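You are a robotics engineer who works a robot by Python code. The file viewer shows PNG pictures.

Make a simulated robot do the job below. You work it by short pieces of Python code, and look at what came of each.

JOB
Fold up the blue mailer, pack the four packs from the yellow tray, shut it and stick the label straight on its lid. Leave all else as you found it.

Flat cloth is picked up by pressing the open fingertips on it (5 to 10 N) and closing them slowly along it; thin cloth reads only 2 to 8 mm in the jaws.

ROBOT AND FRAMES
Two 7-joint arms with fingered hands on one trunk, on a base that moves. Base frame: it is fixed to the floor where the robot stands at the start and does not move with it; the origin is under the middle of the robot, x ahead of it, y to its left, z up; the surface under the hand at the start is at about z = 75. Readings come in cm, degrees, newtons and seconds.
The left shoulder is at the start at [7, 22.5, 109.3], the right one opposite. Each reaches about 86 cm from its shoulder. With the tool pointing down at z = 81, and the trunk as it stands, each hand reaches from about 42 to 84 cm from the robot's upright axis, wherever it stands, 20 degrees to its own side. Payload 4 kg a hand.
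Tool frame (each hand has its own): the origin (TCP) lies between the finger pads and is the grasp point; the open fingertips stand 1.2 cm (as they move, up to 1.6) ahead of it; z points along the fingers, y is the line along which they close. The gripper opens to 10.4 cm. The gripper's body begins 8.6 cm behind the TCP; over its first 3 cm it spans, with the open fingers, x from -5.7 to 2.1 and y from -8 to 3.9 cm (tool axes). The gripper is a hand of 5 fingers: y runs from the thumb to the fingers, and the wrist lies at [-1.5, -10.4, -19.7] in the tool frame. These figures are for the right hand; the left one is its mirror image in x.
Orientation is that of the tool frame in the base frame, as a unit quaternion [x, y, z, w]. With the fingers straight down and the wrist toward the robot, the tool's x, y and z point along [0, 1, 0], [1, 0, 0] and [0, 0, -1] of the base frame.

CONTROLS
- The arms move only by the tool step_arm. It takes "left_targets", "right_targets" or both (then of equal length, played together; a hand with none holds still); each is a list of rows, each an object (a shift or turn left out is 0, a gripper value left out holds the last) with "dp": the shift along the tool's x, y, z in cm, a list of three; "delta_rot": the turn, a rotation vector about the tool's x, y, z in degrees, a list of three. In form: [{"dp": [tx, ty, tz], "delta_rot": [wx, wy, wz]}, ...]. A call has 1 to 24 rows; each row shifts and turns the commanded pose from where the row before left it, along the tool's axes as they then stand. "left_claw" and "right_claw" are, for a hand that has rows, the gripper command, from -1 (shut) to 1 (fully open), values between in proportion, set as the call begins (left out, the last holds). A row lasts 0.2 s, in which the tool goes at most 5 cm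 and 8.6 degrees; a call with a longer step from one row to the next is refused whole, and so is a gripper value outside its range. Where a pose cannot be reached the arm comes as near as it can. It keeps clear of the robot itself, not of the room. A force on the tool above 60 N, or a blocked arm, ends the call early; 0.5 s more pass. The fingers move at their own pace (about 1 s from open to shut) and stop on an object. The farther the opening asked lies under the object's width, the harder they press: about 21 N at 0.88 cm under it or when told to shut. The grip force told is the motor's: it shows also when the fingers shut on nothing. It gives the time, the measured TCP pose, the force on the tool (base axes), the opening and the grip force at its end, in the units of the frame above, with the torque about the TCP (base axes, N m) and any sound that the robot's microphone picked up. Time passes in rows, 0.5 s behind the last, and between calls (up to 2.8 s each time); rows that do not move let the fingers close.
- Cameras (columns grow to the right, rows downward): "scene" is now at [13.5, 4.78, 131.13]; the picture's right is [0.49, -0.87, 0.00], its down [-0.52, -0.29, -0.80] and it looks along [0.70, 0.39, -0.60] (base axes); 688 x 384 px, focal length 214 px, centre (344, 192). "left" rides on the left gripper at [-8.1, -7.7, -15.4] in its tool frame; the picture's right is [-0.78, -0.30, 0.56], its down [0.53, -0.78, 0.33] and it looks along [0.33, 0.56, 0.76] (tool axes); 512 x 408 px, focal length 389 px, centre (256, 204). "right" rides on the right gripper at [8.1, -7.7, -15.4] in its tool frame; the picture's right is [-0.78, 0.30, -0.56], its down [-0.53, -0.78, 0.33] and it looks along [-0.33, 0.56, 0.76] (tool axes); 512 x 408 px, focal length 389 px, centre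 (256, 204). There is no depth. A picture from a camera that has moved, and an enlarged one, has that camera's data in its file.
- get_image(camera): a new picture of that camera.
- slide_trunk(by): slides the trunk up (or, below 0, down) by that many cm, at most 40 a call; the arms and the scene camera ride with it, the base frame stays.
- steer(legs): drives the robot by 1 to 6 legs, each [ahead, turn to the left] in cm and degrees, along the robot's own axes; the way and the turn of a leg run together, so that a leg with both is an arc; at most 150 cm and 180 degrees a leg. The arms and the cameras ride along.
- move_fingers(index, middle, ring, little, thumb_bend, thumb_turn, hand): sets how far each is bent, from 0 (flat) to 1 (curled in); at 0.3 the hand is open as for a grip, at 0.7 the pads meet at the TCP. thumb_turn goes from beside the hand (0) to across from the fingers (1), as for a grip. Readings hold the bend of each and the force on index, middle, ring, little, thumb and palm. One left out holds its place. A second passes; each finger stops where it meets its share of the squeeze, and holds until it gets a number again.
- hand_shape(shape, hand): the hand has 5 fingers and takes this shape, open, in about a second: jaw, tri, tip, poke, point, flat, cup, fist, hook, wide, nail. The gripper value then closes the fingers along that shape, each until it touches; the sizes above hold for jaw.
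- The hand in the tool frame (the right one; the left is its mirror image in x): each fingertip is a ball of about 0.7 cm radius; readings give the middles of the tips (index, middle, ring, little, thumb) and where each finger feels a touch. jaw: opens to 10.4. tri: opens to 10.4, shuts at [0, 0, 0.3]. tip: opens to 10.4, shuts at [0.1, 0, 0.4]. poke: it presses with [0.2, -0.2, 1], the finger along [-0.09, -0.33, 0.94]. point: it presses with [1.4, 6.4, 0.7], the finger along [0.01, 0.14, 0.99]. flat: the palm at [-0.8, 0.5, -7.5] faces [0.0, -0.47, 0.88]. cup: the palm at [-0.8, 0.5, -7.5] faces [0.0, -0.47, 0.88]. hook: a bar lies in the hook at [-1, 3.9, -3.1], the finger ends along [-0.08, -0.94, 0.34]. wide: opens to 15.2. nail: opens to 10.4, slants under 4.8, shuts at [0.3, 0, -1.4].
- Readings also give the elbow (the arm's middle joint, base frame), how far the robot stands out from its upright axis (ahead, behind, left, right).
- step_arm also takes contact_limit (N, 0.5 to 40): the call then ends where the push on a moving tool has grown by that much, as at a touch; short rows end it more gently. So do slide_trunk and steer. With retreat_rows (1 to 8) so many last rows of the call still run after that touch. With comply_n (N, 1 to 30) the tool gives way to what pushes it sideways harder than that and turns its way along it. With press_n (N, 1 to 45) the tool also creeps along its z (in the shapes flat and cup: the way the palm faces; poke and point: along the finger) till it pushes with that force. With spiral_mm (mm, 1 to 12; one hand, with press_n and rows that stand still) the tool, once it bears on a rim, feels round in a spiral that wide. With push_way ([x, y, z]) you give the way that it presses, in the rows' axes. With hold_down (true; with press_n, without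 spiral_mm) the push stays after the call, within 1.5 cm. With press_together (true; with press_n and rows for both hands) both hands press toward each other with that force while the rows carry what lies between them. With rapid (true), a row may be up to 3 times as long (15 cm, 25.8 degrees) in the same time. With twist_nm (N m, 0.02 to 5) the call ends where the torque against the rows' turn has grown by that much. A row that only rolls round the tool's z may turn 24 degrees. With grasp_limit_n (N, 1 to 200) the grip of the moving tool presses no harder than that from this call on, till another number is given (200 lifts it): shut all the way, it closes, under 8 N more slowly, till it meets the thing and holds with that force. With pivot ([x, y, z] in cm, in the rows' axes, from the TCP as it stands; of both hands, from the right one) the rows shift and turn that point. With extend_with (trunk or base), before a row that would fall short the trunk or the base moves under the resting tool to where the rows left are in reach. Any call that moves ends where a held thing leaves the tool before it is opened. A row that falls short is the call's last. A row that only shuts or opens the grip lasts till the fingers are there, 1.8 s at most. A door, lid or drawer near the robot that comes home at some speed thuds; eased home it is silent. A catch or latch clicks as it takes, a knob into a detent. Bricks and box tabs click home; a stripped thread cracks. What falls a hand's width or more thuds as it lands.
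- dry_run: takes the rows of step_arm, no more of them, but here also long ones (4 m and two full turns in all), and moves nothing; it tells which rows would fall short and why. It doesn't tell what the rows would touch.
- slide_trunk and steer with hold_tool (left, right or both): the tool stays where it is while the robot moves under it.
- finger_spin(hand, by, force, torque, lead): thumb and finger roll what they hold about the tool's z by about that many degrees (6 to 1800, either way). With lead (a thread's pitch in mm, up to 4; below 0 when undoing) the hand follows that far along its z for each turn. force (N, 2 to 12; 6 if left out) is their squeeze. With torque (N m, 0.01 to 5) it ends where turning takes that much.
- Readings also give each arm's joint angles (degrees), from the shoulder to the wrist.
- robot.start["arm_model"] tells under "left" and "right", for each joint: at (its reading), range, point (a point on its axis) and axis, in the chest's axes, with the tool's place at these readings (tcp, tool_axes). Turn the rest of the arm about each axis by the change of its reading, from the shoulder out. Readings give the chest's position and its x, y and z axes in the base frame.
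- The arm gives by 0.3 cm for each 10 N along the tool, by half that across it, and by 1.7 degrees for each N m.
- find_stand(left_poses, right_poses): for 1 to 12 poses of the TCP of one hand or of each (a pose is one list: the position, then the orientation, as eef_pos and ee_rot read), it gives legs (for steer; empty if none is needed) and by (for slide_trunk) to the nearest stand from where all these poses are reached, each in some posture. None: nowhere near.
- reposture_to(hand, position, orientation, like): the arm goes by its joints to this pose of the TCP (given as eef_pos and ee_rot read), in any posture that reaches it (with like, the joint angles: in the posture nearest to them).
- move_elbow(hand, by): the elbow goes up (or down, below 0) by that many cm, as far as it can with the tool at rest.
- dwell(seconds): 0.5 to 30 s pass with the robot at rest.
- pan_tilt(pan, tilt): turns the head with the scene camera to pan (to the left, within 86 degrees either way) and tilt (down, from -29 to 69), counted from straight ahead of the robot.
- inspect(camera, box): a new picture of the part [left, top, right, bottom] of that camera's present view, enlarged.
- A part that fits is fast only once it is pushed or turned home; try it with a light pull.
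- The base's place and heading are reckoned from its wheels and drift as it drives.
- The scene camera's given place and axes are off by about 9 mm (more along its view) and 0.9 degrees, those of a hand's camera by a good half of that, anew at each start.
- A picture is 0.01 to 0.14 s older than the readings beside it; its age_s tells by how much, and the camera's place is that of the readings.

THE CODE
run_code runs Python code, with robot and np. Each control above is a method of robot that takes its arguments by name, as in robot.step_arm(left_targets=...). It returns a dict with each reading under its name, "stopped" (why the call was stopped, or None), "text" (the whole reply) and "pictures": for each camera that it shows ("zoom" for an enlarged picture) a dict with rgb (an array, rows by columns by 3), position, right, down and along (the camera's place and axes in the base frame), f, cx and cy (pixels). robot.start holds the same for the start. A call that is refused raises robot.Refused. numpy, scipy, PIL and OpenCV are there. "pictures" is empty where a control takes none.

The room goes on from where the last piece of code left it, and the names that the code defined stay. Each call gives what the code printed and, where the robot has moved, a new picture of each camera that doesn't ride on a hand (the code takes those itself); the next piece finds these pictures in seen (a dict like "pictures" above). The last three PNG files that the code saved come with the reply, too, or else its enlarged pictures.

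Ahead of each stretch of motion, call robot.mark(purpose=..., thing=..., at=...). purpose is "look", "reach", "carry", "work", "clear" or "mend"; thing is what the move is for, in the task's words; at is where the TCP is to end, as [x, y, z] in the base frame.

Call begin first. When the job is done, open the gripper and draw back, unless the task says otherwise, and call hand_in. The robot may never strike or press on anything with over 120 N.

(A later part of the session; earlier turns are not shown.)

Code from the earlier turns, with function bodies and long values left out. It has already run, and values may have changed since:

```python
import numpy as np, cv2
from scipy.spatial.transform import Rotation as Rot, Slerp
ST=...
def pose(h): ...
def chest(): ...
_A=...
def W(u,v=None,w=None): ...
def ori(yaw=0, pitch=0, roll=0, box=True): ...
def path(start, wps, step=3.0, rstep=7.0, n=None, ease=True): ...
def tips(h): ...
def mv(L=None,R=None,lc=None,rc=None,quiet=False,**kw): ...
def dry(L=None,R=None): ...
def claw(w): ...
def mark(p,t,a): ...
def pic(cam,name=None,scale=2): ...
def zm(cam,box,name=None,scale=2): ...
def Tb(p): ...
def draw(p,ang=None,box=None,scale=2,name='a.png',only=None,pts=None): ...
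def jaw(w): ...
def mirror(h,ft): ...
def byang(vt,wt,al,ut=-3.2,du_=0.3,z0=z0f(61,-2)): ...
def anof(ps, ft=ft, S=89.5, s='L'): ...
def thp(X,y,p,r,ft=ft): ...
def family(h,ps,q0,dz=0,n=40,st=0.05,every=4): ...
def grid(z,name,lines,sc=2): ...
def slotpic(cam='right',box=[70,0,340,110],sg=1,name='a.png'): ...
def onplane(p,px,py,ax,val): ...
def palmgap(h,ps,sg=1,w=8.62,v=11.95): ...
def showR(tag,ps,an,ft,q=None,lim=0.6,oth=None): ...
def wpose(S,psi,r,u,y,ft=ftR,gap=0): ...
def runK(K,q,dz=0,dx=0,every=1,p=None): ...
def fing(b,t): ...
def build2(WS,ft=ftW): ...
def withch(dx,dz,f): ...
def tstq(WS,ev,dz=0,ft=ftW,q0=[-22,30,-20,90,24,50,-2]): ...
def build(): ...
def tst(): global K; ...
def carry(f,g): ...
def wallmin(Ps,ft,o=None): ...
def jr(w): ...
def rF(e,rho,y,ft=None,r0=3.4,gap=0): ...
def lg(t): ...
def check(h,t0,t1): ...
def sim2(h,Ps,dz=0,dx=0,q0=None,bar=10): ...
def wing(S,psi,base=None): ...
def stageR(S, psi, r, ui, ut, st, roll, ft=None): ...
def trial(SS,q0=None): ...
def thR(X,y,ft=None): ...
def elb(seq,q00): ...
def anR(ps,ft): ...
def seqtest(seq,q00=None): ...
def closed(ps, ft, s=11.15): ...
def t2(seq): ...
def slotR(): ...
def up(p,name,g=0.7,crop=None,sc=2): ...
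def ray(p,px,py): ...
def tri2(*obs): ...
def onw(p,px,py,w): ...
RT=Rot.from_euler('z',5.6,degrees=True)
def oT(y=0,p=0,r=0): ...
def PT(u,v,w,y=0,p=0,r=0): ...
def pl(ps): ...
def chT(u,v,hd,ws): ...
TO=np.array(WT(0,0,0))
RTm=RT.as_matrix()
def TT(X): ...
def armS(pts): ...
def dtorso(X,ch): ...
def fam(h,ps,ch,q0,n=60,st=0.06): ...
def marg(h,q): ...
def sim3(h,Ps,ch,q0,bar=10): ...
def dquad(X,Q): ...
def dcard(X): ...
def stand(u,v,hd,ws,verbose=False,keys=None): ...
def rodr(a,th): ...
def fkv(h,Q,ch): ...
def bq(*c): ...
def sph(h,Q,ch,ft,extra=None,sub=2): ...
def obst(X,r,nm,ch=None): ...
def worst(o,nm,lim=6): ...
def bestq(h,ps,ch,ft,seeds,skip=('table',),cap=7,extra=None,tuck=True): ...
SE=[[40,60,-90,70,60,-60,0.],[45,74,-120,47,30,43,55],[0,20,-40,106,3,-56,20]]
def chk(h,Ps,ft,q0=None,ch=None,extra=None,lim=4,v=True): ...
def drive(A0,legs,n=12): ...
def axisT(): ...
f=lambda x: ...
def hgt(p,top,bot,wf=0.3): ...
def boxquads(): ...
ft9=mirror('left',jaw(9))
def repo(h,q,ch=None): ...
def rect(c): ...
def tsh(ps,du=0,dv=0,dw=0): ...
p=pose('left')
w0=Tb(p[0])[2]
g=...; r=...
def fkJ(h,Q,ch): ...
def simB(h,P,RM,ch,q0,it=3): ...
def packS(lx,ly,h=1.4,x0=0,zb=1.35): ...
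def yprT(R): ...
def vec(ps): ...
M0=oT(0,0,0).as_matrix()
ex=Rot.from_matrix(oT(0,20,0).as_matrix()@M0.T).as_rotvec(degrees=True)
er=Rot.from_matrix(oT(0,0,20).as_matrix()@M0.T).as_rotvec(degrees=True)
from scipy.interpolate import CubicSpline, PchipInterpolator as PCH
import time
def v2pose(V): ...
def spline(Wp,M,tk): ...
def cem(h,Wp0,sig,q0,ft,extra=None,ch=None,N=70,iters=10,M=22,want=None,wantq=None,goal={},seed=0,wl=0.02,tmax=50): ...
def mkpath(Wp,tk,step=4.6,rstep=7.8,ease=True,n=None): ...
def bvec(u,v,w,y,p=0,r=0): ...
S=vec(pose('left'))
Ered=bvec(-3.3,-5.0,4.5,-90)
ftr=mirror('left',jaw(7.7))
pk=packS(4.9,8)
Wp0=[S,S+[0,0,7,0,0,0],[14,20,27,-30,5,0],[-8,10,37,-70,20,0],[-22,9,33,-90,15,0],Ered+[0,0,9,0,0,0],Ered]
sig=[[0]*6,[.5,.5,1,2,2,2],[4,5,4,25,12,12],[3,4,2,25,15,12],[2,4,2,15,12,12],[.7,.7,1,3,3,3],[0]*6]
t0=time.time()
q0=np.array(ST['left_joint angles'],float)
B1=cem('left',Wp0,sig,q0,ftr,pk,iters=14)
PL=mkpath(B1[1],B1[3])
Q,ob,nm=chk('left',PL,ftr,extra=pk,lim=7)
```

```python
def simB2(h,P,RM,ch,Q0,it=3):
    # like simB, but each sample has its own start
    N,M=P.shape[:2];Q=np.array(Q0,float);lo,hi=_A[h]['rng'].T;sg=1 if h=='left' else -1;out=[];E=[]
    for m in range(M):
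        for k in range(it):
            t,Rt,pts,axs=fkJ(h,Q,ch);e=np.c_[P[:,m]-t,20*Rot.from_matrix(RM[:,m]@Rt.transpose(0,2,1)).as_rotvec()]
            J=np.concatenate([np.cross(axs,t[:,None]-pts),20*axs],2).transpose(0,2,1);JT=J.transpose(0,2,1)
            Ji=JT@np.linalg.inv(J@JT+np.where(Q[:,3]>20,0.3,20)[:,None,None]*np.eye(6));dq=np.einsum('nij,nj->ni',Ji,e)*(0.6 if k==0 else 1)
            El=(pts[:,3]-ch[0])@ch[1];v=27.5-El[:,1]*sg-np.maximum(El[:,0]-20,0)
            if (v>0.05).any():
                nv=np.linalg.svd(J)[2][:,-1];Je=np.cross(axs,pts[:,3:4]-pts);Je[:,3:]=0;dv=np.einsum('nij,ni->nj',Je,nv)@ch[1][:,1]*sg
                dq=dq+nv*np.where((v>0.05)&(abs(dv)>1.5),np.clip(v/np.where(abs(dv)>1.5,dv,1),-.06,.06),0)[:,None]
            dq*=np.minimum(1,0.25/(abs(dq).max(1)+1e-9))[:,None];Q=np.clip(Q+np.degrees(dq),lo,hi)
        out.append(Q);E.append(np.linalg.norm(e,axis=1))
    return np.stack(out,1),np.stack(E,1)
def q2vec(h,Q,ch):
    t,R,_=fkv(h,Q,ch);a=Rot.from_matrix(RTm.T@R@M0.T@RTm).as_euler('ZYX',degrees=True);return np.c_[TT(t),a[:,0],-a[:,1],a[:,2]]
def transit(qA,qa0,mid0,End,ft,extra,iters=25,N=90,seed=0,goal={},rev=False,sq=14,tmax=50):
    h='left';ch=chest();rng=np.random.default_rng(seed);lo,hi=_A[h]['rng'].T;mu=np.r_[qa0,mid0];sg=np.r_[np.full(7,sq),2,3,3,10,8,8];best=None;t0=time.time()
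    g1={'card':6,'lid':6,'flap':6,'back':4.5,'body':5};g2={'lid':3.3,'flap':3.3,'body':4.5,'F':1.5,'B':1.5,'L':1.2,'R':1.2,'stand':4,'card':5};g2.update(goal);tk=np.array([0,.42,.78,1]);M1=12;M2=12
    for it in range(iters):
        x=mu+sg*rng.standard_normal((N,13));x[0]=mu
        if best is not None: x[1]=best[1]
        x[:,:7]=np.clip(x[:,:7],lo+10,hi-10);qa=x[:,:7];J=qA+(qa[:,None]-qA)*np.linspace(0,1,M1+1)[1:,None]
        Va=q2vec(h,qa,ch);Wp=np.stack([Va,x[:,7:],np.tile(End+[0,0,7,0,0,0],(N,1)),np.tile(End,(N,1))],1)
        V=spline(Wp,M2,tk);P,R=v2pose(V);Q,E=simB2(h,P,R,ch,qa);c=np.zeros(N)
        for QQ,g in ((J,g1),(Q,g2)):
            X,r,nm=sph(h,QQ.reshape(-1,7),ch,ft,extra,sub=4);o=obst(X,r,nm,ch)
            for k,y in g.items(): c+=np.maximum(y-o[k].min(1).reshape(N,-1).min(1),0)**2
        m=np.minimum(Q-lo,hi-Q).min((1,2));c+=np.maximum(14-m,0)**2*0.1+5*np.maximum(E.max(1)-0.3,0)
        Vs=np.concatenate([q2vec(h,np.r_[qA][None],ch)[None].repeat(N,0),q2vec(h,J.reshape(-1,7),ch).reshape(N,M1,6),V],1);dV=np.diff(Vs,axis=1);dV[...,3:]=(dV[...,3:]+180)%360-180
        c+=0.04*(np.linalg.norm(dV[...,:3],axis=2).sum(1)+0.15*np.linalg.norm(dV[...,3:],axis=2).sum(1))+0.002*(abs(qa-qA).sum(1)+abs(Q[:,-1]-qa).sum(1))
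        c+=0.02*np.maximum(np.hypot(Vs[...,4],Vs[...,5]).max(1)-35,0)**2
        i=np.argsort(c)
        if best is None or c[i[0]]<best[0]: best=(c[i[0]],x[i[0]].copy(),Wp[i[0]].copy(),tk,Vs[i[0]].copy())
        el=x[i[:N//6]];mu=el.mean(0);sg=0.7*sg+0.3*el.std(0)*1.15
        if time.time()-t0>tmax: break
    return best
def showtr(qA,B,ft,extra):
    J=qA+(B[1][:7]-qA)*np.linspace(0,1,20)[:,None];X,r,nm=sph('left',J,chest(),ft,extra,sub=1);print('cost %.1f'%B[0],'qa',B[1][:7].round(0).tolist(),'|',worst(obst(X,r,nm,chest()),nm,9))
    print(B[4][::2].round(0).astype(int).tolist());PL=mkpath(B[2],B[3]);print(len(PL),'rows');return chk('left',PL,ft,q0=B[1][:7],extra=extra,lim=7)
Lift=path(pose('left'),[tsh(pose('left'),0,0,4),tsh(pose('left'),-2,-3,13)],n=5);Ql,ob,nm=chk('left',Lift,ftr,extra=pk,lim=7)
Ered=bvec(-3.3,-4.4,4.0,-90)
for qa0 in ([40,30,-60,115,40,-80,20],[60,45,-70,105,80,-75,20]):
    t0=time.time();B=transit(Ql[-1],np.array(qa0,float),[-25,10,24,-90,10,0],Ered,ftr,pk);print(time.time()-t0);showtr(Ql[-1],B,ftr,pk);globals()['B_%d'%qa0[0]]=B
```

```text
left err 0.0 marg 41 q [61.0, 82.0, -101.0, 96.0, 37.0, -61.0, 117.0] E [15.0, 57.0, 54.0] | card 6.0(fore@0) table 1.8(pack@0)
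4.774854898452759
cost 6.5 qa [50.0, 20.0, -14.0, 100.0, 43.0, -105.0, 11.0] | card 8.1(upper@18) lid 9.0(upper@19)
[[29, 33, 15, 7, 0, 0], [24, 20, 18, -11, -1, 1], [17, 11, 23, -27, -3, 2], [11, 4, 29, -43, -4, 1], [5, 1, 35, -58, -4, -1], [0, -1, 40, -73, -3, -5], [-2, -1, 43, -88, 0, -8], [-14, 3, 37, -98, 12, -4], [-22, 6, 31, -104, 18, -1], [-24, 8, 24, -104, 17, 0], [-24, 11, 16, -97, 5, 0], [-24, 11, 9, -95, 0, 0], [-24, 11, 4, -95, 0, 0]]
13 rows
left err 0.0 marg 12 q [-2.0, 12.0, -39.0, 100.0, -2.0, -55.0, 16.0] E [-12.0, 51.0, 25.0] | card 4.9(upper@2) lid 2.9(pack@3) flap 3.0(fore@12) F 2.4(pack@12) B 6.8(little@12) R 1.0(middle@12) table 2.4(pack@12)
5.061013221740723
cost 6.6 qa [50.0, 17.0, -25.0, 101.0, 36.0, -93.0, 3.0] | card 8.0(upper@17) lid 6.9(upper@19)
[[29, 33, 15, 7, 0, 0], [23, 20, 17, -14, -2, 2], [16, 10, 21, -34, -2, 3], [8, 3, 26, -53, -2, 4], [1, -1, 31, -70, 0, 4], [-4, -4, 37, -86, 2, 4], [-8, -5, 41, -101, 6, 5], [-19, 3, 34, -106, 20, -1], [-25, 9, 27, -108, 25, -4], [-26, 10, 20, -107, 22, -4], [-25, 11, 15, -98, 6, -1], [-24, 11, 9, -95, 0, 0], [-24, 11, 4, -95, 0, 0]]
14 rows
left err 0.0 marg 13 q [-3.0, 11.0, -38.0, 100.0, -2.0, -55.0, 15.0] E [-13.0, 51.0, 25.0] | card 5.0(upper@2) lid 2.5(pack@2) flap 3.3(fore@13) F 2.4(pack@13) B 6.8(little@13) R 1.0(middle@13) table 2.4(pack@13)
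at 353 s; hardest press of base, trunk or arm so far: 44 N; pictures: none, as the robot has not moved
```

```python
Ered=bvec(-3.2,-4.0,4.0,-90)
B=transit(Ql[-1],B_40[1][:7],B_40[1][7:],Ered,ftr,pk,goal={'lid':4.2},sq=5,iters=18);Q,ob,nm=showtr(Ql[-1],B,ftr,pk)
def held(): return ST['left_finger forces'][4]>2 and ST['left_gripper_width']>2.5
def descend(B,ft,extra,minc=2.0):
    Wp=B[2].copy();v0=vec(pose('left'));v0[3]+=360*round((Wp[0,3]-v0[3])/360);Wp[0]=v0;PL=mkpath(Wp,B[3]);Q,ob,nm=chk('left',PL,ft,extra=extra,lim=6)
    ok=min(ob['lid'].min(),ob['flap'].min(),ob['card'].min())>minc and min(ob[k].min() for k in 'FBLR')>0.4
    d=dry(PL);print(ok,d);return PL,ok and d is not False
if min(ob['lid'].min(),ob['flap'].min())>2.5:
    mark('carry','red pack (paper clips)',W(-3.2,-4.0,1.7))
    r=mv(Lift);l4=pic('left','a.png')
    if held() and not r['stopped']:
        r=repo('left',B[1][:7])
        if held() and not r['stopped']:
            PL,ok=descend(B,ftr,pk)
            if ok: r=mv(PL)
    l5=pic('left');draw(l5,name='b.png');r5=pic('right');draw(r5,name='c.png')
```

```text
cost 7.0 qa [49.0, 17.0, -12.0, 99.0, 43.0, -103.0, 12.0] | card 7.7(upper@17) lid 6.8(upper@19)
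[[29, 33, 15, 7, 0, 0], [24, 20, 18, -11, -2, 1], [17, 10, 23, -28, -3, 0], [9, 3, 28, -44, -4, -1], [3, -1, 34, -59, -5, -5], [-2, -2, 39, -74, -3, -9], [-5, -2, 43, -88, 0, -13], [-12, 0, 42, -111, 19, -5], [-18, 3, 40, -122, 27, 0], [-21, 6, 35, -120, 25, 0], [-23, 11, 19, -101, 7, 0], [-24, 12, 9, -95, 0, 0], [-24, 12, 4, -95, 0, 0]]
16 rows
left err 0.0 marg 13 q [-4.0, 11.0, -37.0, 101.0, -2.0, -55.0, 14.0] E [-13.0, 52.0, 25.0] | card 5.4(upper@4) lid 3.3(fore@8) flap 3.3(fore@15) F 2.5(pack@15) B 6.7(little@15) R 1.4(middle@15) table 2.4(pack@15)
clock: 354.4 | left_touch: [[-0.63, 3.87, 0.48], [1.12, 3.93, 0.39], [2.83, 3.87, 0.03], -, [-0.01, -4.1, 0.32]] | left joints allow a turn about the tool's z of: [50.0, -120.0] | hardest press of base, trunk or arm so far: 44 N | stops so far: 1  
  left box [47.77 21.21 14.99] F [ 0.2 -0.2 -0.6] M [0.0, 0.0, -0.02] w 7.5 ff [5.7, 2.0, 1.5, 0.1, 9.2, 0.0] elb [69.82, 65.07, 129.08] q [58.1, 82.2, -98.0, 95.7, 36.8, -60.9, 116.9]
repo None t 357.2 T [-4.6 -2.  42.7] q [55.9, 33.2, -32.3, 98.8, 59.0, -87.6, 24.2] dq [7.0, 17.0, -20.0, 0.0, 16.0, 15.0, 12.0] F [-0.2, -0.1, -0.7] w 7.47 44 N
left err 0.0 marg 13 q [4.0, 19.0, -49.0, 101.0, -2.0, -55.0, 28.0] E [-8.0, 50.0, 26.0] | card 2.4(upper@7) lid 1.9(fore@11) flap 1.1(fore@15) F 2.5(pack@15) R 1.4(middle@15) table 2.5(pack@15)
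dry: every row is in reach
False True
at 357 s; hardest press of base, trunk or arm so far: 44 N; pictures: scene, a.png, b.png, c.png
```

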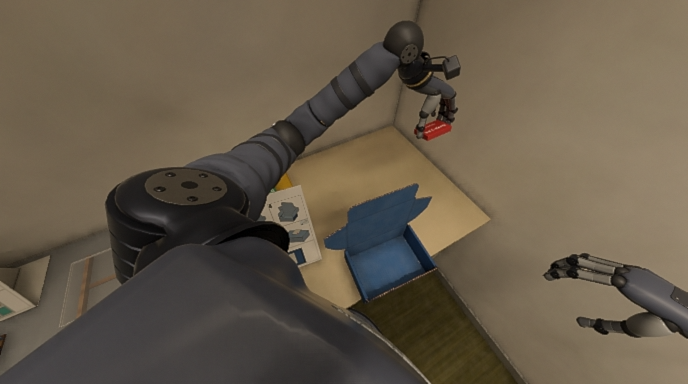

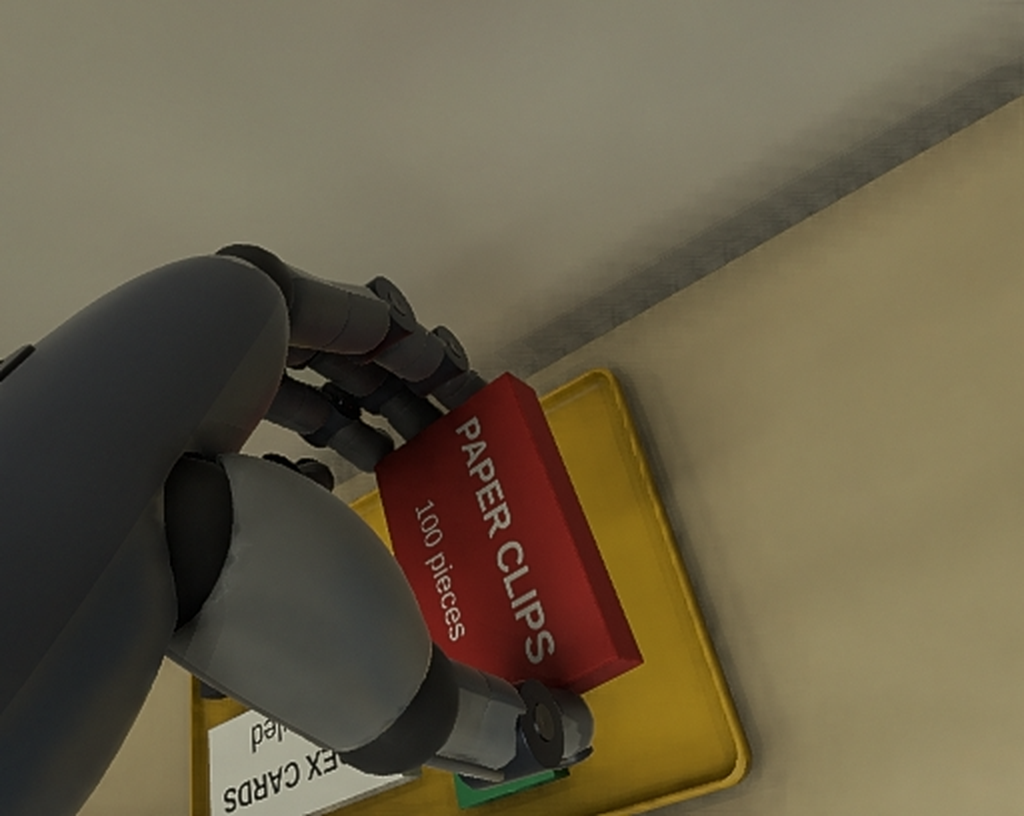

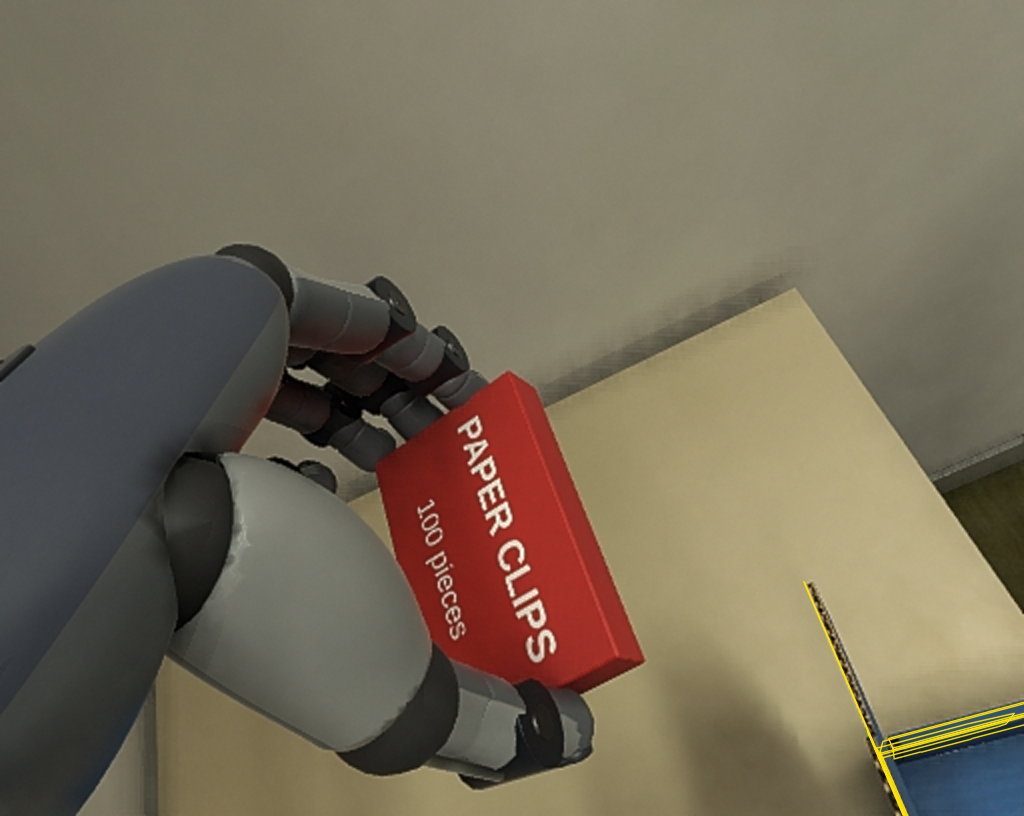

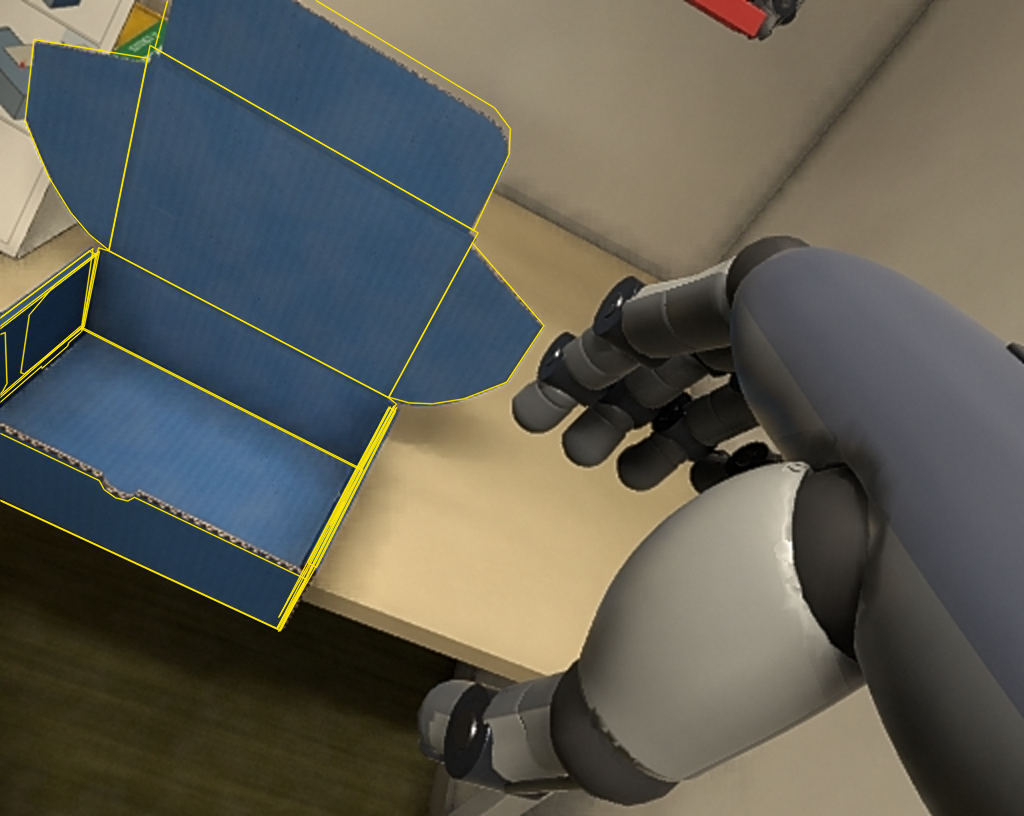

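```python
q0=np.array(ST['left_joint angles'],float);S=vec(pose('left'));print(S,Tb(ST['left_elbow']))
Ered=bvec(-3.2,-3.8,2.0,-90)
for sd,mid in enumerate([[[-18,0,39,-110,25,0],[-25,8,26,-105,15,0]],[[-18,0,39,-70,25,0],[-25,8,26,-70,15,0]]]):
    Wp0=[S]+mid+[Ered+[0,0,8,0,0,0],Ered];sig=[[0]*6,[3,4,2,22,15,15],[2,4,3,22,15,15],[.3,.5,1,5,5,5],[0]*6]
    B1=cem('left',Wp0,sig,q0,ftr,pk,iters=22,N=90,M=16,goal={'lid':3.5,'flap':3.5,'card':4.5,'R':1.2},seed=sd);print(round(B1[0],1),B1[1].round(0).astype(int).tolist())
    PL=mkpath(B1[1],B1[3]);print(len(PL));Q,ob,nm=chk('left',PL,ftr,extra=pk,lim=7);globals()['D%d'%sd]=B1
```

```text
[ -4.64  -1.99  42.65 -88.39   0.43 -13.27] [ 7.42 33.36 43.45]
2.5 [[-5, -2, 43, -88, 0, -13], [-21, 0, 43, -144, 13, -23], [-28, 6, 39, -141, 38, -1], [-24, 12, 12, -95, 13, -2], [-24, 12, 2, -95, 0, 0]]
24
left err 0.0 marg 13 q [-4.0, 11.0, -38.0, 97.0, -3.0, -51.0, 15.0] E [-13.0, 52.0, 25.0] | card 4.5(upper@12) lid 3.1(fore@15) flap 3.2(fore@23) F 2.3(pack@23) B 6.5(palm@23) R 1.6(middle@23) table 0.5(pack@23) body 5.9(fore@19)
2.9 [[-5, -2, 43, -88, 0, -13], [-23, 2, 42, -117, 16, -42], [-31, 13, 25, -110, 31, -15], [-24, 12, 9, -92, 4, -1], [-24, 12, 2, -95, 0, 0]]
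20
left err 0.0 marg 12 q [-4.0, 11.0, -38.0, 97.0, -3.0, -51.0, 15.0] E [-13.0, 52.0, 25.0] | card 4.1(upper@8) lid 3.0(fore@9) flap 3.2(fore@19) F 2.3(pack@19) B 6.5(palm@19) R 1.6(middle@19) table 0.5(pack@19) body 4.5(cam@12)
at 357 s; hardest press of base, trunk or arm so far: 44 N; pictures: none, as the robot has not moved
```

```python
E0=bvec(0,-8.2,2.0,0)
Wp0=[S,[-17,0,40,-70,10,-5],[-23,5,27,-35,5,0],E0+[-1,0,8,0,0,0],E0];sig=[[0]*6,[2,3,2,10,8,8],[2,3,3,12,10,10],[.3,.3,1,4,5,4],[0]*6]
B1=cem('left',Wp0,sig,q0,ftr,pk,iters=16,N=90,M=16,goal={'lid':3.5,'flap':3.5,'card':4.5,'R':1.0});print(round(B1[0],1),B1[1].round(0).astype(int).tolist())
PL=mkpath(B1[1],B1[3]);print(len(PL));Q,ob,nm=chk('left',PL,ftr,extra=pk,lim=7);D2=B1;print(Q[::3].round(0))
F=fam('left',pose('left'),chest(),q0,n=15,st=0.05)
for q,pts in F:
    e=TT(pts[3])
    if e[2]<44:
        Wp=np.array([S,[-18,2,40,-100,22,-5],[-24,9,26,-100,15,0],Ered+[0,0,8,0,0,0],Ered]);PLx=mkpath(Wp,np.array([0,.25,.55,.83,1]));print(e.round(1),q.round(0),end=' ');chk('left',PLx,ftr,q0=q,extra=pk,lim=5)
```

```text
2.6 [[-5, -2, 43, -88, 0, -13], [-18, -5, 44, -81, 24, -21], [-25, 7, 27, -62, 7, -37], [-22, 8, 10, -23, 10, -18], [-21, 7, 2, -5, 0, 0]]
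20
left err 0.0 marg 12 q [34.0, 2.0, -79.0, 67.0, 8.0, -101.0, 131.0] E [-11.0, 31.0, 31.0] | card 4.4(upper@5) lid -1.2(fore@19) flap -0.1(fore@15) F 1.8(thumb@16) B 2.1(middle@19) R 0.5(pack@15) table 0.5(pack@19) body 5.5(fore@12)
[[  55.   32.  -32.  101.   57.  -85.   26.]
 [  45.   24.  -36.  116.   32.  -72.   42.]
 [  27.   22.  -39.  128.   19.  -75.   59.]
 [   4.   20.  -42.  127.   -5.  -64.   72.]
 [  -1.   11.  -49.  113.  -35.  -73.   90.]
 [  25.   11.  -78.   92.  -21. -101.  123.]
 [  33.    3.  -80.   71.    4. -102.  131.]]
[ 7.6 33.3 43.5] [ 56.  33. -32.  99.  59. -88.  24.] left err 0.0 marg 11 q [11.0, 24.0, -61.0, 97.0, -2.0, -52.0, 42.0] E [-4.0, 47.0, 28.0] | card 2.9(upper@6) lid 1.5(fore@10) flap -1.1(fore@14) F 2.3(pack@14) R 1.6(middle@14) table 0.5(pack@14)
[ 6.2 32.5 42.1] [ 54.  30. -27.  99.  56. -91.  22.] left err 0.0 marg 11 q [8.0, 22.0, -56.0, 97.0, -2.0, -52.0, 36.0] E [-5.0, 48.0, 27.0] | card 3.3(upper@5) lid 2.0(fore@10) flap -0.3(fore@14) F 2.3(pack@14) R 1.6(middle@14) table 0.5(pack@14)
[ 4.5 31.6 40.7] [ 52.  26. -23.  99.  52. -95.  19.] left err 0.0 marg 11 q [5.0, 19.0, -52.0, 97.0, -3.0, -52.0, 31.0] E [-7.0, 49.0, 26.0] | card 3.8(upper@3) lid 2.6(fore@10) flap 0.6(fore@14) F 2.3(pack@14) R 1.6(middle@14) table 0.5(pack@14)
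[ 2.8 30.7 39.6] [ 50.  22. -18.  99.  48. -98.  16.] left err 0.0 marg 11 q [2.0, 17.0, -47.0, 97.0, -3.0, -51.0, 26.0] E [-9.0, 50.0, 26.0] | card 4.5(upper@3) lid 3.2(fore@10) flap 1.4(fore@14) F 2.3(pack@14) R 1.6(middle@14) table 0.5(pack@14)
[ 0.9 29.8 38.6] [  49.   18.  -14.   99.   44. -101.   13.] left err 0.0 marg 11 q [-1.0, 14.0, -42.0, 97.0, -3.0, -51.0, 20.0] E [-11.0, 51.0, 26.0] | lid 2.7(fore@4) flap 2.3(fore@14) F 2.3(pack@14) R 1.6(middle@14) table 0.5(pack@14)
[-1.  28.9 37.8] [  48.   14.  -10.   99.   40. -104.   10.] left err 0.0 marg 11 q [-4.0, 12.0, -39.0, 97.0, -3.0, -51.0, 16.0] E [-13.0, 52.0, 25.0] | lid 1.7(fore@4) flap 1.3(upper@4) F 2.3(pack@14) R 1.6(middle@14) table 0.5(pack@14)
at 357 s; hardest press of base, trunk or arm so far: 44 N; pictures: none, as the robot has not moved
```

```python
Ered=bvec(-3.4,-3.4,2.0,-90)
Wp0=[S,[-20,1,41,-118,15,-18],[-27,8,31,-120,25,-5],Ered+[0,0,9,0,8,0],Ered];sig=[[0]*6,[3,3,2,10,10,10],[2,3,3,10,10,10],[.3,.5,1,5,5,5],[0]*6]
for wl,gl in ((0.08,2.9),(0.2,2.9)):
    B1=cem('left',Wp0,sig,q0,ftr,pk,iters=22,N=90,M=16,goal={'lid':gl,'flap':gl,'card':4.2,'R':1.2},wl=wl);print(round(B1[0],1),B1[1].round(0).astype(int).tolist())
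    PL=mkpath(B1[1],B1[3]);print(len(PL));Q,ob,nm=chk('left',PL,ftr,extra=pk,lim=7);globals()['D_%d'%(wl*100)]=B1
```

```text
6.8 [[-5, -2, 43, -88, 0, -13], [-20, 0, 41, -117, 20, -22], [-28, 3, 37, -106, 28, -24], [-25, 14, 11, -102, 12, 0], [-24, 12, 2, -95, 0, 0]]
17
left err 0.0 marg 14 q [-3.0, 13.0, -41.0, 98.0, -3.0, -51.0, 19.0] E [-12.0, 52.0, 25.0] | card 3.9(upper@6) lid 2.6(fore@8) flap 2.7(fore@15) F 1.7(pack@14) B 6.7(palm@16) R 2.0(middle@16) table 0.5(pack@16)
16.0 [[-5, -2, 43, -88, 0, -13], [-20, -1, 38, -114, 16, -27], [-26, 4, 35, -112, 28, -15], [-25, 13, 11, -96, 12, -1], [-24, 12, 2, -95, 0, 0]]
16
left err 0.0 marg 14 q [-3.0, 13.0, -40.0, 98.0, -3.0, -51.0, 18.0] E [-12.0, 52.0, 25.0] | card 3.7(upper@6) lid 2.9(fore@7) flap 2.9(fore@15) F 2.1(pack@13) B 6.7(palm@15) R 2.0(middle@15) table 0.5(pack@15)
at 357 s; hardest press of base, trunk or arm so far: 44 N; pictures: none, as the robot has not moved
```

```python
PL=mkpath(D_20[1],D_20[3],n=17)
if dry(PL):
    mark('carry','red pack (paper clips)',PL[-1][0])
    r=mv(PL);print(Tb(ST['left_elbow']))
l5=pic('left');draw(l5,name='b.png');r5=pic('right');draw(r5,name='c.png')
```

```text
dry: every row is in reach
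clock: 361.0 | left_touch: [[-0.52, 3.89, 0.33], [1.11, 3.92, 0.41], [2.66, 3.94, 0.06], -, [-0.06, -4.1, 0.35]] | left joints allow a turn about the tool's z of: [220.0, -30.0] | hardest press of base, trunk or arm so far: 44 N | stops so far: 1  
  left box [-3.58 -3.2   2.19] F [ 0.   1.2 -0.7] M [-0.01, 0.02, 0.03] w 7.61 ff [5.8, 2.1, 0.9, 0.0, 8.9, 0.0] elb [43.62, 57.99, 100.66] q [-3.8, 12.3, -39.8, 98.0, -3.2, -51.9, 17.4]
[-12.39  52.2   25.77]
at 361 s; hardest press of base, trunk or arm so far: 44 N; pictures: scene, b.png, c.png
```

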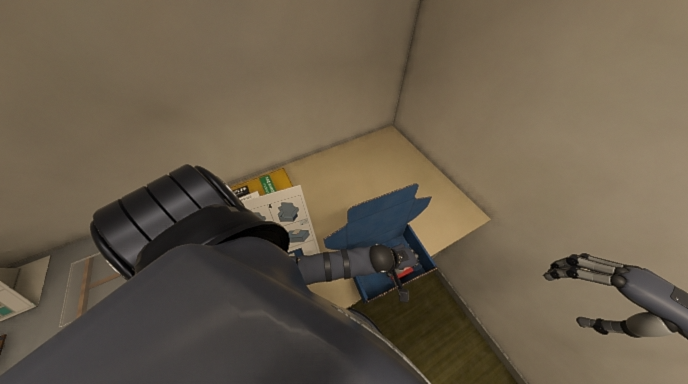

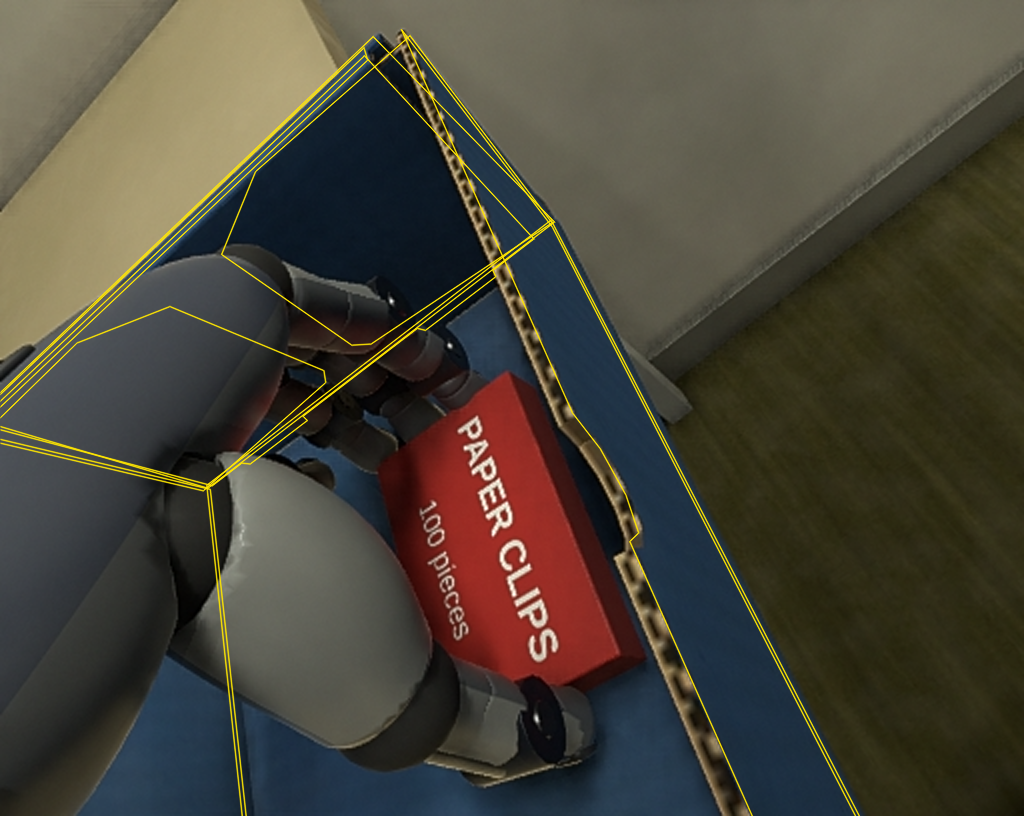

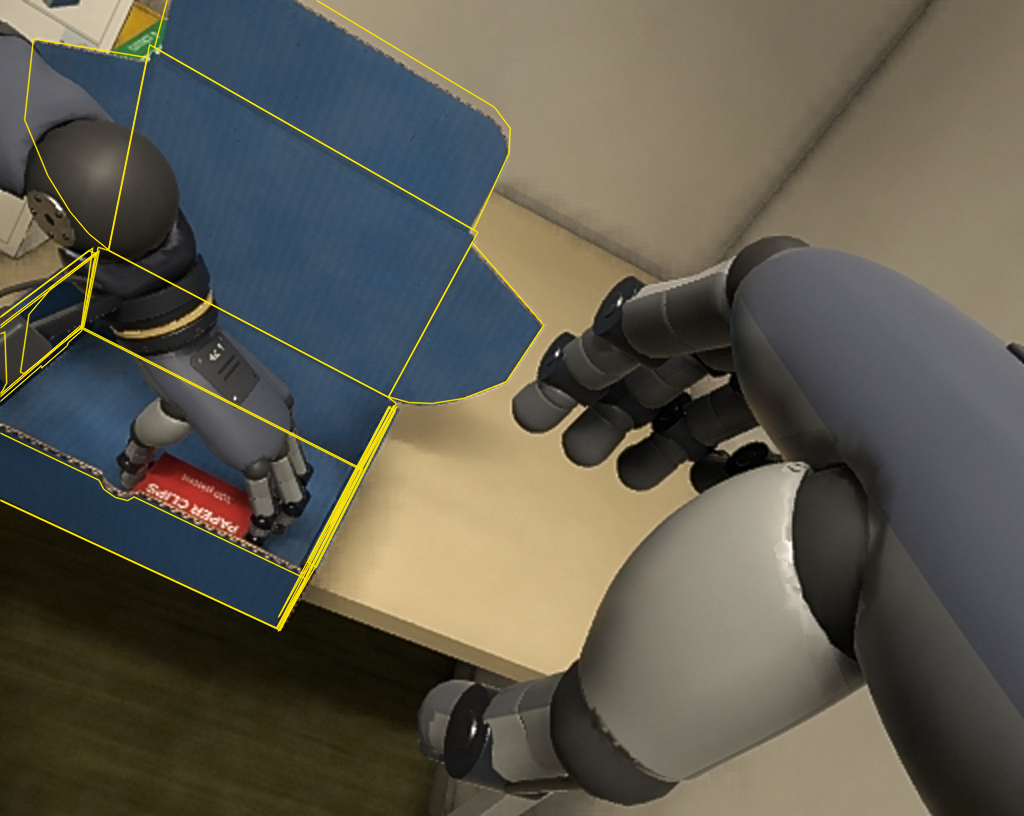

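```python
g=(np.array(W(-3.4,-4.3,1.85)),ori(-90))
r=mv(path(pose('left'),[g],n=2,ease=False))
mark('clear','red pack (paper clips)',g[0])
g=pose('left');r=mv([g,g],lc=claw(8.9))
print(ST['left_finger forces'])
CH=chest();ft6=mirror('left',jaw(6.2))
for dz in (0,-3,-6):
  ch=(CH[0]+[0,0,dz],CH[1]);print('dz',dz)
  for k,ps in {'g0':PT(34,42.6,1.7,-89,0,0),'g4':PT(34,42.6,1.7,-89,0,4),'g-4':PT(34,42.6,1.7,-89,0,-4),'gc':PT(32,42.6,1.7,-89,0,0),'black':PT(37,55,1.7,0),'white':PT(30,53.5,1.7,0),'b0':(np.array(W(3.3,3,1.85)),ori(0)),'b1':(np.array(W(-3.4,5.5,1.85)),ori(0))}.items():
    b=bestq('left',ps,ch,ft6,SE)
    print('  ',k,None if b is None else (b[1].round(0).astype(int).tolist(),'c%.1f m%.0f'%b[2:4],b[4].round(0).tolist(),b[5]))
zs2=zm('scene',[215,155,305,205]);up(zs2,'a.png',g=0.7);l6=pic('left','b.png')
```

```text
clock: 361.9 | left_touch: [[-0.58, 3.9, 0.39], [1.09, 3.93, 0.32], [2.69, 3.91, 0.1], -, [-0.07, -4.1, 0.34]] | left joints allow a turn about the tool's z of: [210.0, -30.0] | hardest press of base, trunk or arm so far: 44 N | stops so far: 1  
  left box [-3.45 -4.29  1.89] F [ 0.1  0.4 -0.1] M [0.01, -0.01, 0.02] w 7.61 ff [5.8, 2.1, 0.9, 0.0, 8.9, 0.0] elb [44.15, 56.88, 100.35] q [-1.7, 12.2, -40.9, 96.0, -3.7, -50.9, 19.3]
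clock: 363.4 | left_mean force: [-0.01, 0.23, -0.05] | right_mean force: [0.08, -0.02, -0.07] | left joints allow a turn about the tool's z of: [210.0, -30.0] | hardest press of base, trunk or arm so far: 44 N | stops so far: 1  
  left box [-3.46 -4.32  1.88] F [-0.  -0.8  0. ] M [0.01, 0.02, -0.01] w 8.87 ff [0.0, 0.0, 0.0, 0.1, 0.0, 0.1] elb [44.15, 56.88, 100.35] q [-1.7, 12.2, -40.9, 95.9, -3.7, -50.9, 19.3]
[0.0, 0.0, 0.0, 0.1, 0.0, 0.1]
dz 0
   g0 ([17, 56, -43, 12, 149, -59, -111], 'c4.8 m10', [10.0, 53.0, 40.0], 'card 4.9(fore@0) back 4.8(fore@0)')
   g4 ([33, 63, -118, 28, 39, 50, 52], 'c6.0 m26', [12.0, 52.0, 44.0], 'back 6.0(fore@0)')
   g-4 None
   gc ([35, 65, -120, 32, 39, 51, 53], 'c6.6 m27', [13.0, 53.0, 45.0], '')
   black ([7, 77, -78, 59, 2, -16, 147], 'c6.5 m25', [13.0, 60.0, 49.0], '')
   white ([-21, 80, -49, 78, -1, -30, 145], 'c2.3 m27', [12.0, 63.0, 51.0], 'card 2.3(fore@0)')
   b0 ([1, 8, -48, 92, -29, -100, 109], 'c5.1 m15', [-14.0, 48.0, 25.0], 'flap 5.1(fore@0)')
   b1 ([9, 10, -69, 92, -16, -110, 127], 'c4.6 m5', [-12.0, 45.0, 26.0], 'flap 4.6(fore@0) F 5.1(wrist@0) body 5.0(fore@0)')
dz -3
   g0 ([39, 68, -120, 32, 33, 52, 57], 'c4.6 m27', [13.0, 53.0, 43.0], 'back 4.6(fore@0)')
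   g4 ([41, 71, -118, 41, 34, 45, 51], 'c6.0 m29', [14.0, 54.0, 45.0], 'back 6.0(fore@0)')
   g-4 ([12, 56, -11, 18, 117, -65, -101], 'c3.2 m16', [10.0, 54.0, 37.0], 'card 3.4(fore@0) back 3.2(fore@0)')
   gc ([42, 72, -120, 43, 32, 46, 53], 'c6.6 m27', [14.0, 54.0, 46.0], '')
   black ([10, 83, -82, 66, 4, -17, 148], 'c6.8 m24', [13.0, 60.0, 49.0], '')
   white ([-38, 85, -33, 84, 1, -31, 147], 'c2.5 m25', [12.0, 63.0, 51.0], 'card 2.5(fore@0)')
   b0 ([2, 9, -49, 98, 152, 105, -73], 'c4.6 m10', [-13.0, 48.0, 22.0], 'flap 4.6(fore@0)')
   b1 ([5, 8, -63, 98, -24, -113, 119], 'c3.6 m2', [-13.0, 47.0, 22.0], 'F 5.1(wrist@0) body 3.6(fore@0)')
dz -6
   g0 ([47, 75, -121, 43, 27, 48, 58], 'c4.6 m26', [14.0, 55.0, 44.0], 'back 4.6(fore@0)')
   g4 ([48, 78, -120, 49, 28, 41, 53], 'c6.0 m27', [14.0, 56.0, 45.0], 'back 6.0(fore@0)')
   g-4 ([1, 65, -21, 34, 136, -58, -95], 'c3.2 m28', [11.0, 59.0, 37.0], 'card 3.7(fore@0) back 3.2(fore@0)')
   gc ([49, 79, -121, 52, 26, 43, 56], 'c6.6 m26', [14.0, 56.0, 46.0], '')
   black ([31, 88, -103, 72, 6, -18, 147], 'c6.9 m25', [13.0, 61.0, 49.0], '')
   white ([44, 92, -117, 89, 1, -31, 151], 'c2.7 m21', [13.0, 62.0, 51.0], 'card 2.7(fore@0)')
   b0 ([2, 8, -48, 103, 151, 110, -77], 'c4.7 m5', [-13.0, 48.0, 19.0], 'flap 4.7(fore@0) stand 5.9(upper@0)')
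   b1 ([-3, 4, -54, 103, 144, 113, -73], 'c1.1 m2', [-17.0, 50.0, 19.0], 'F 5.1(wrist@0) stand 5.7(upper@0) body 1.1(fore@0)')
at 363 s; hardest press of base, trunk or arm so far: 44 N; pictures: scene, a.png, b.png
```

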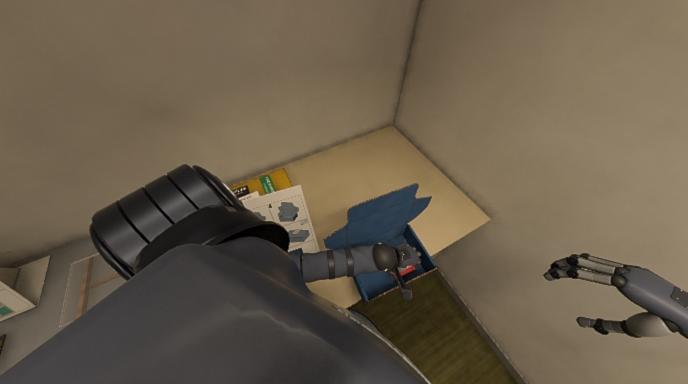

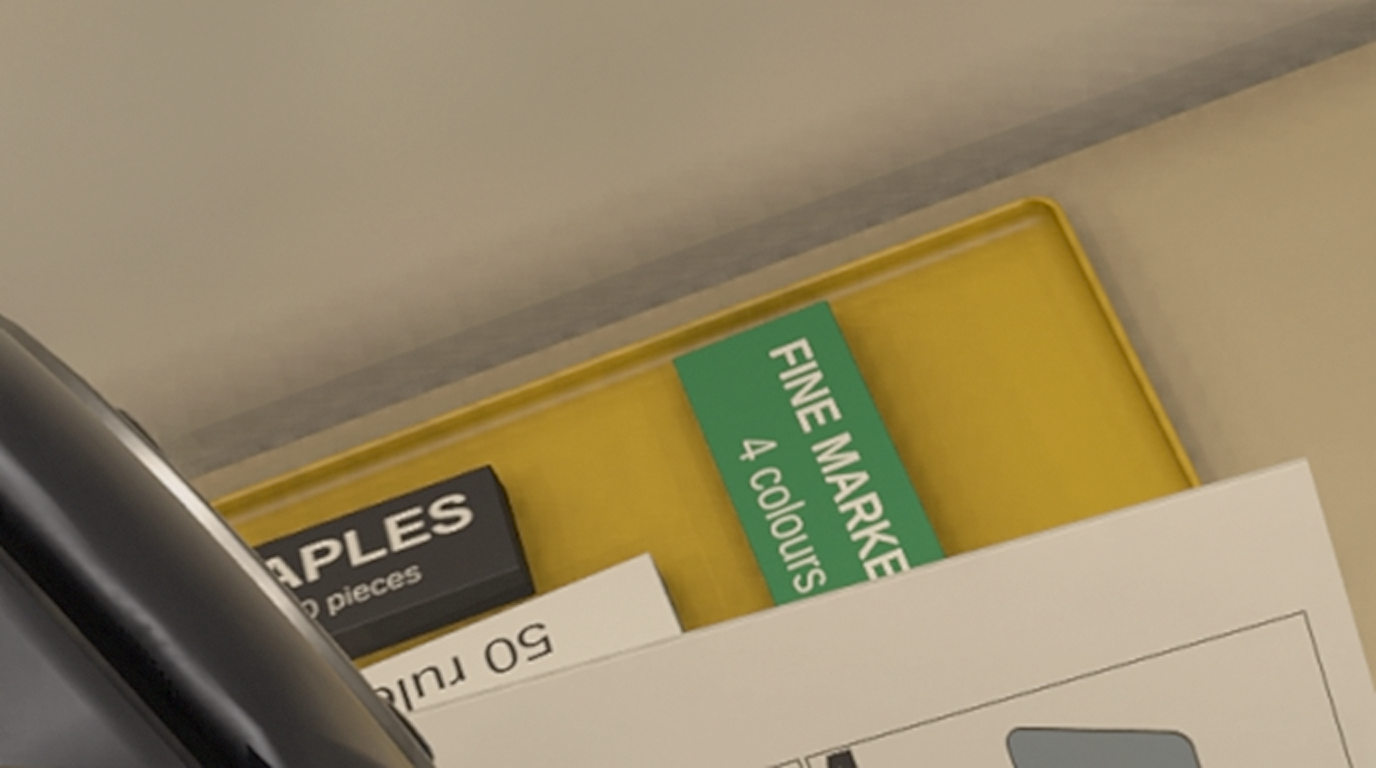

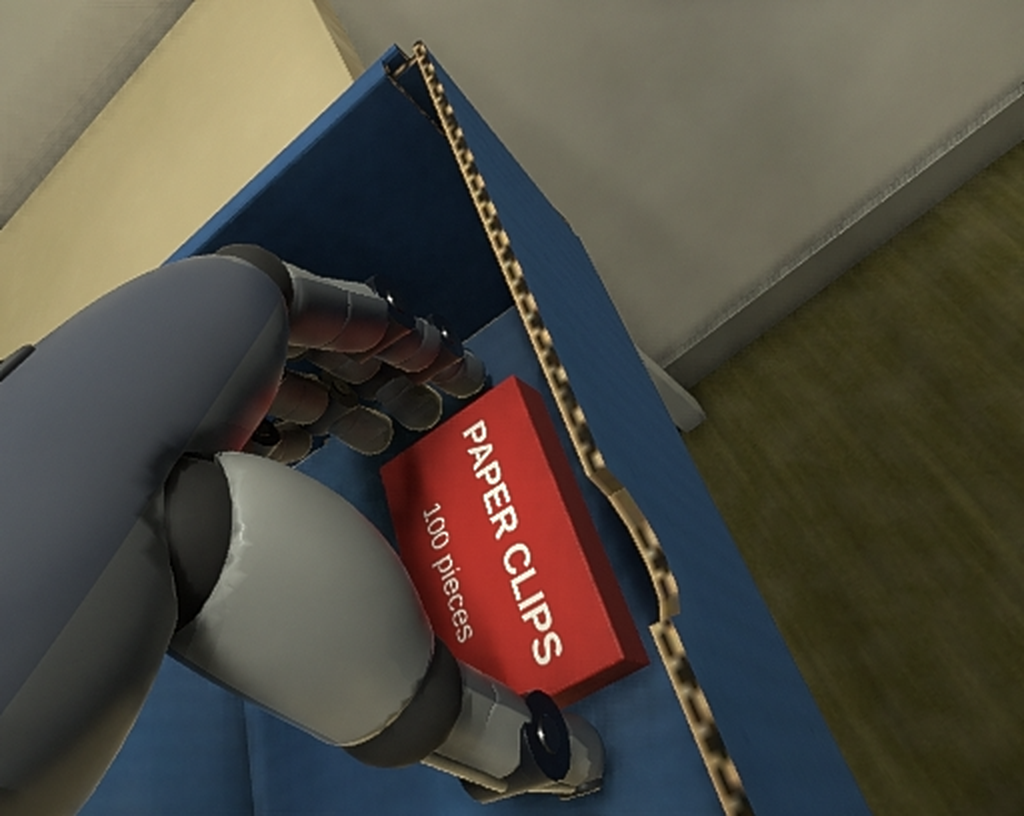

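```python
def back(qB,Wp0,sig,ft,iters=20,N=90,seed=0,goal={},wl=0.1):
    h='left';ch=chest();q0=np.array(ST['left_joint angles'],float);rng=np.random.default_rng(seed);lo,hi=_A[h]['rng'].T;mu=np.array(Wp0,float);sg=np.array(sig,float);best=None
    g1={'card':7,'lid':6,'flap':6,'back':5,'body':5};g2={'lid':3.2,'flap':3.0,'body':4.5,'F':1.5,'B':1.5,'L':1.2,'R':1.0,'stand':4,'card':4.5};g2.update(goal);M1=12;M2=14
    d=np.r_[0,np.cumsum(np.linalg.norm(np.diff(mu[:,:3],axis=0),axis=1)+0.15*np.linalg.norm(np.diff(mu[:,3:],axis=0),axis=1))];tk=d/d[-1]
    for it in range(iters):
        Wp=mu+sg*rng.standard_normal((N,)+mu.shape);Wp[0]=mu
        if best is not None: Wp[1]=best[1]
        V=spline(Wp,M2,tk);P,R=v2pose(V);Q,E=simB(h,P,R,ch,q0);qa=Q[:,-1];J=qa[:,None]+(qB-qa[:,None])*np.linspace(0,1,M1+1)[:,None];c=np.zeros(N)
        for QQ,g in ((J,g1),(Q,g2)):
            X,r,nm=sph(h,QQ.reshape(-1,7),ch,ft,None,sub=4);o=obst(X,r,nm,ch)
            for k,y in g.items(): c+=np.maximum(y-o[k].min(1).reshape(N,-1).min(1),0)**2
        m=np.minimum(Q-lo,hi-Q).min((1,2));c+=np.maximum(14-m,0)**2*0.1+5*np.maximum(E.max(1)-0.3,0)
        Vs=np.concatenate([Wp[:,:1],V,q2vec(h,J[:,1:].reshape(-1,7),ch).reshape(N,M1,6)],1);dV=np.diff(Vs,axis=1);dV[...,3:]=(dV[...,3:]+180)%360-180
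        c+=wl*(np.linalg.norm(dV[...,:3],axis=2).sum(1)+0.2*np.linalg.norm(dV[...,3:],axis=2).sum(1))
        i=np.argsort(c)
        if best is None or c[i[0]]<best[0]: best=(c[i[0]],Wp[i[0]].copy(),qa[i[0]].copy(),tk,Vs[i[0]].copy())
        el=Wp[i[:N//6]];mu=el.mean(0);sg=0.65*sg+0.35*el.std(0)*1.2
    print('cost %.1f'%best[0],best[4][::2].round(0).astype(int).tolist());PL=mkpath(best[1],tk);print(len(PL),'rows');Q,ob,nm=chk(h,PL,ft,lim=6)
    J=Q[-1]+(qB-Q[-1])*np.linspace(0,1,20)[:,None];X,r,nm=sph(h,J,ch,ft,None,sub=1);print('arc',worst(obst(X,r,nm,ch),nm,9))
    return best,PL,ob
gG=PT(31.2,42.6,1.7,-89,0,2);bG=bestq('left',gG,CH,ft6,SE);print(bG)
Qu,ob,nm=chk('left',path(gG,[tsh(gG,0,0,13)],n=6),ft6,q0=bG[1],lim=8);qpreG=Qu[-1]
S=vec(pose('left'))
Wp0=[S,S+[0,0.8,9,0,3,0],[-25,6,30,-105,22,-8],[-17,0,41,-105,15,-15]];sig=[[0]*6,[.3,.4,1,3,4,3],[2,3,3,12,10,10],[4,4,3,15,12,12]]
BB,PL,ob=back(qpreG,Wp0,sig,mirror('left',jaw(8)))
```

```text
(np.float64(11.328028734943409), array([  38.06,   68.11, -120.67,   40.6 ,   40.97,   45.08,   46.92]), np.float64(8.068103413837063), np.float64(26.32594826663322), array([13.24, 53.48, 46.35]), '')
left err 0.0 marg 24 q [65.0, 94.0, -119.0, 70.0, -1.0, 34.0, 71.0] E [13.0, 62.0, 57.0] | table 1.4(index@0) back 7.8(palm@5)
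cost 15.7 [[-24, 11, 2, -94, 0, 0], [-25, 13, 9, -94, 3, 4], [-25, 12, 16, -96, 7, 3], [-24, 11, 22, -102, 12, -1], [-24, 9, 28, -109, 17, -5], [-22, 6, 34, -112, 17, -6], [-17, 3, 38, -113, 15, 0], [-10, -1, 43, -113, 9, 10], [-4, -5, 38, -102, 13, 15], [5, -6, 33, -97, 18, 20], [15, -2, 27, -96, 20, 23], [24, 7, 22, -96, 18, 22], [30, 23, 17, -94, 11, 15], [31, 43, 15, -89, 0, 2]]
13 rows
left err 0.0 marg 14 q [47.0, 24.0, -27.0, 113.0, 44.0, -92.0, -1.0] E [3.0, 32.0, 38.0] | card 4.3(upper@9) lid 3.1(fore@6) flap 3.6(fore@0) F 3.3(index@1) R 1.5(middle@0) table 2.5(thumb@0)
arc card 6.6(upper@0) lid 8.6(cam@7) back 7.8(palm@19)
at 363 s; hardest press of base, trunk or arm so far: 44 N; pictures: none, as the robot has not moved
```

```python
if dry(PL):
    mark('reach','green pack (fine markers)',gG[0])
    r=mv(PL)
    qn=np.array(ST['left_joint angles'],float);J=qn+(qpreG-qn)*np.linspace(0,1,20)[:,None];X,r_,nm=sph('left',J,chest(),ft9,None,sub=1);o=obst(X,r_,nm,chest());print('arc',worst(o,nm,9))
    r6=pic('right');draw(r6,name='c.png')
    if not r['stopped'] and min(o[k].min() for k in ('card','lid','flap','back'))>4.5:
        r=repo('left',qpreG);print(Tb(ST['left_elbow']))
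l7=pic('left','a.png')
```

```text
dry: every row is in reach
clock: 366.6 | left joints allow a turn about the tool's z of: [190.0, -80.0] | hardest press of base, trunk or arm so far: 44 N | stops so far: 1  
  left box [ 11.93 -15.27  42.58] F [ 0.5 -0.   0.5] M [0.0, 0.01, 0.0] w 8.87 ff [0.0, 0.0, 0.1, 0.0, 0.0, 0.0] elb [61.2, 39.48, 113.28] q [47.2, 24.2, -26.7, 112.8, 45.4, -91.3, -1.5]
arc card 6.7(upper@0) lid 8.8(cam@7) back 7.8(palm@19)
repo None t 370.9 T [31.1 42.7 14.7] q [53.1, 93.2, -108.5, 70.0, 1.5, 34.0, 69.3] dq [-12.0, -0.0, 11.0, -0.0, 3.0, -0.0, -2.0] F [0.0, 0.3, -0.3] w 8.87 44 N
[12.95 61.95 57.62]
at 371 s; hardest press of base, trunk or arm so far: 44 N; pictures: scene, c.png, a.png
```

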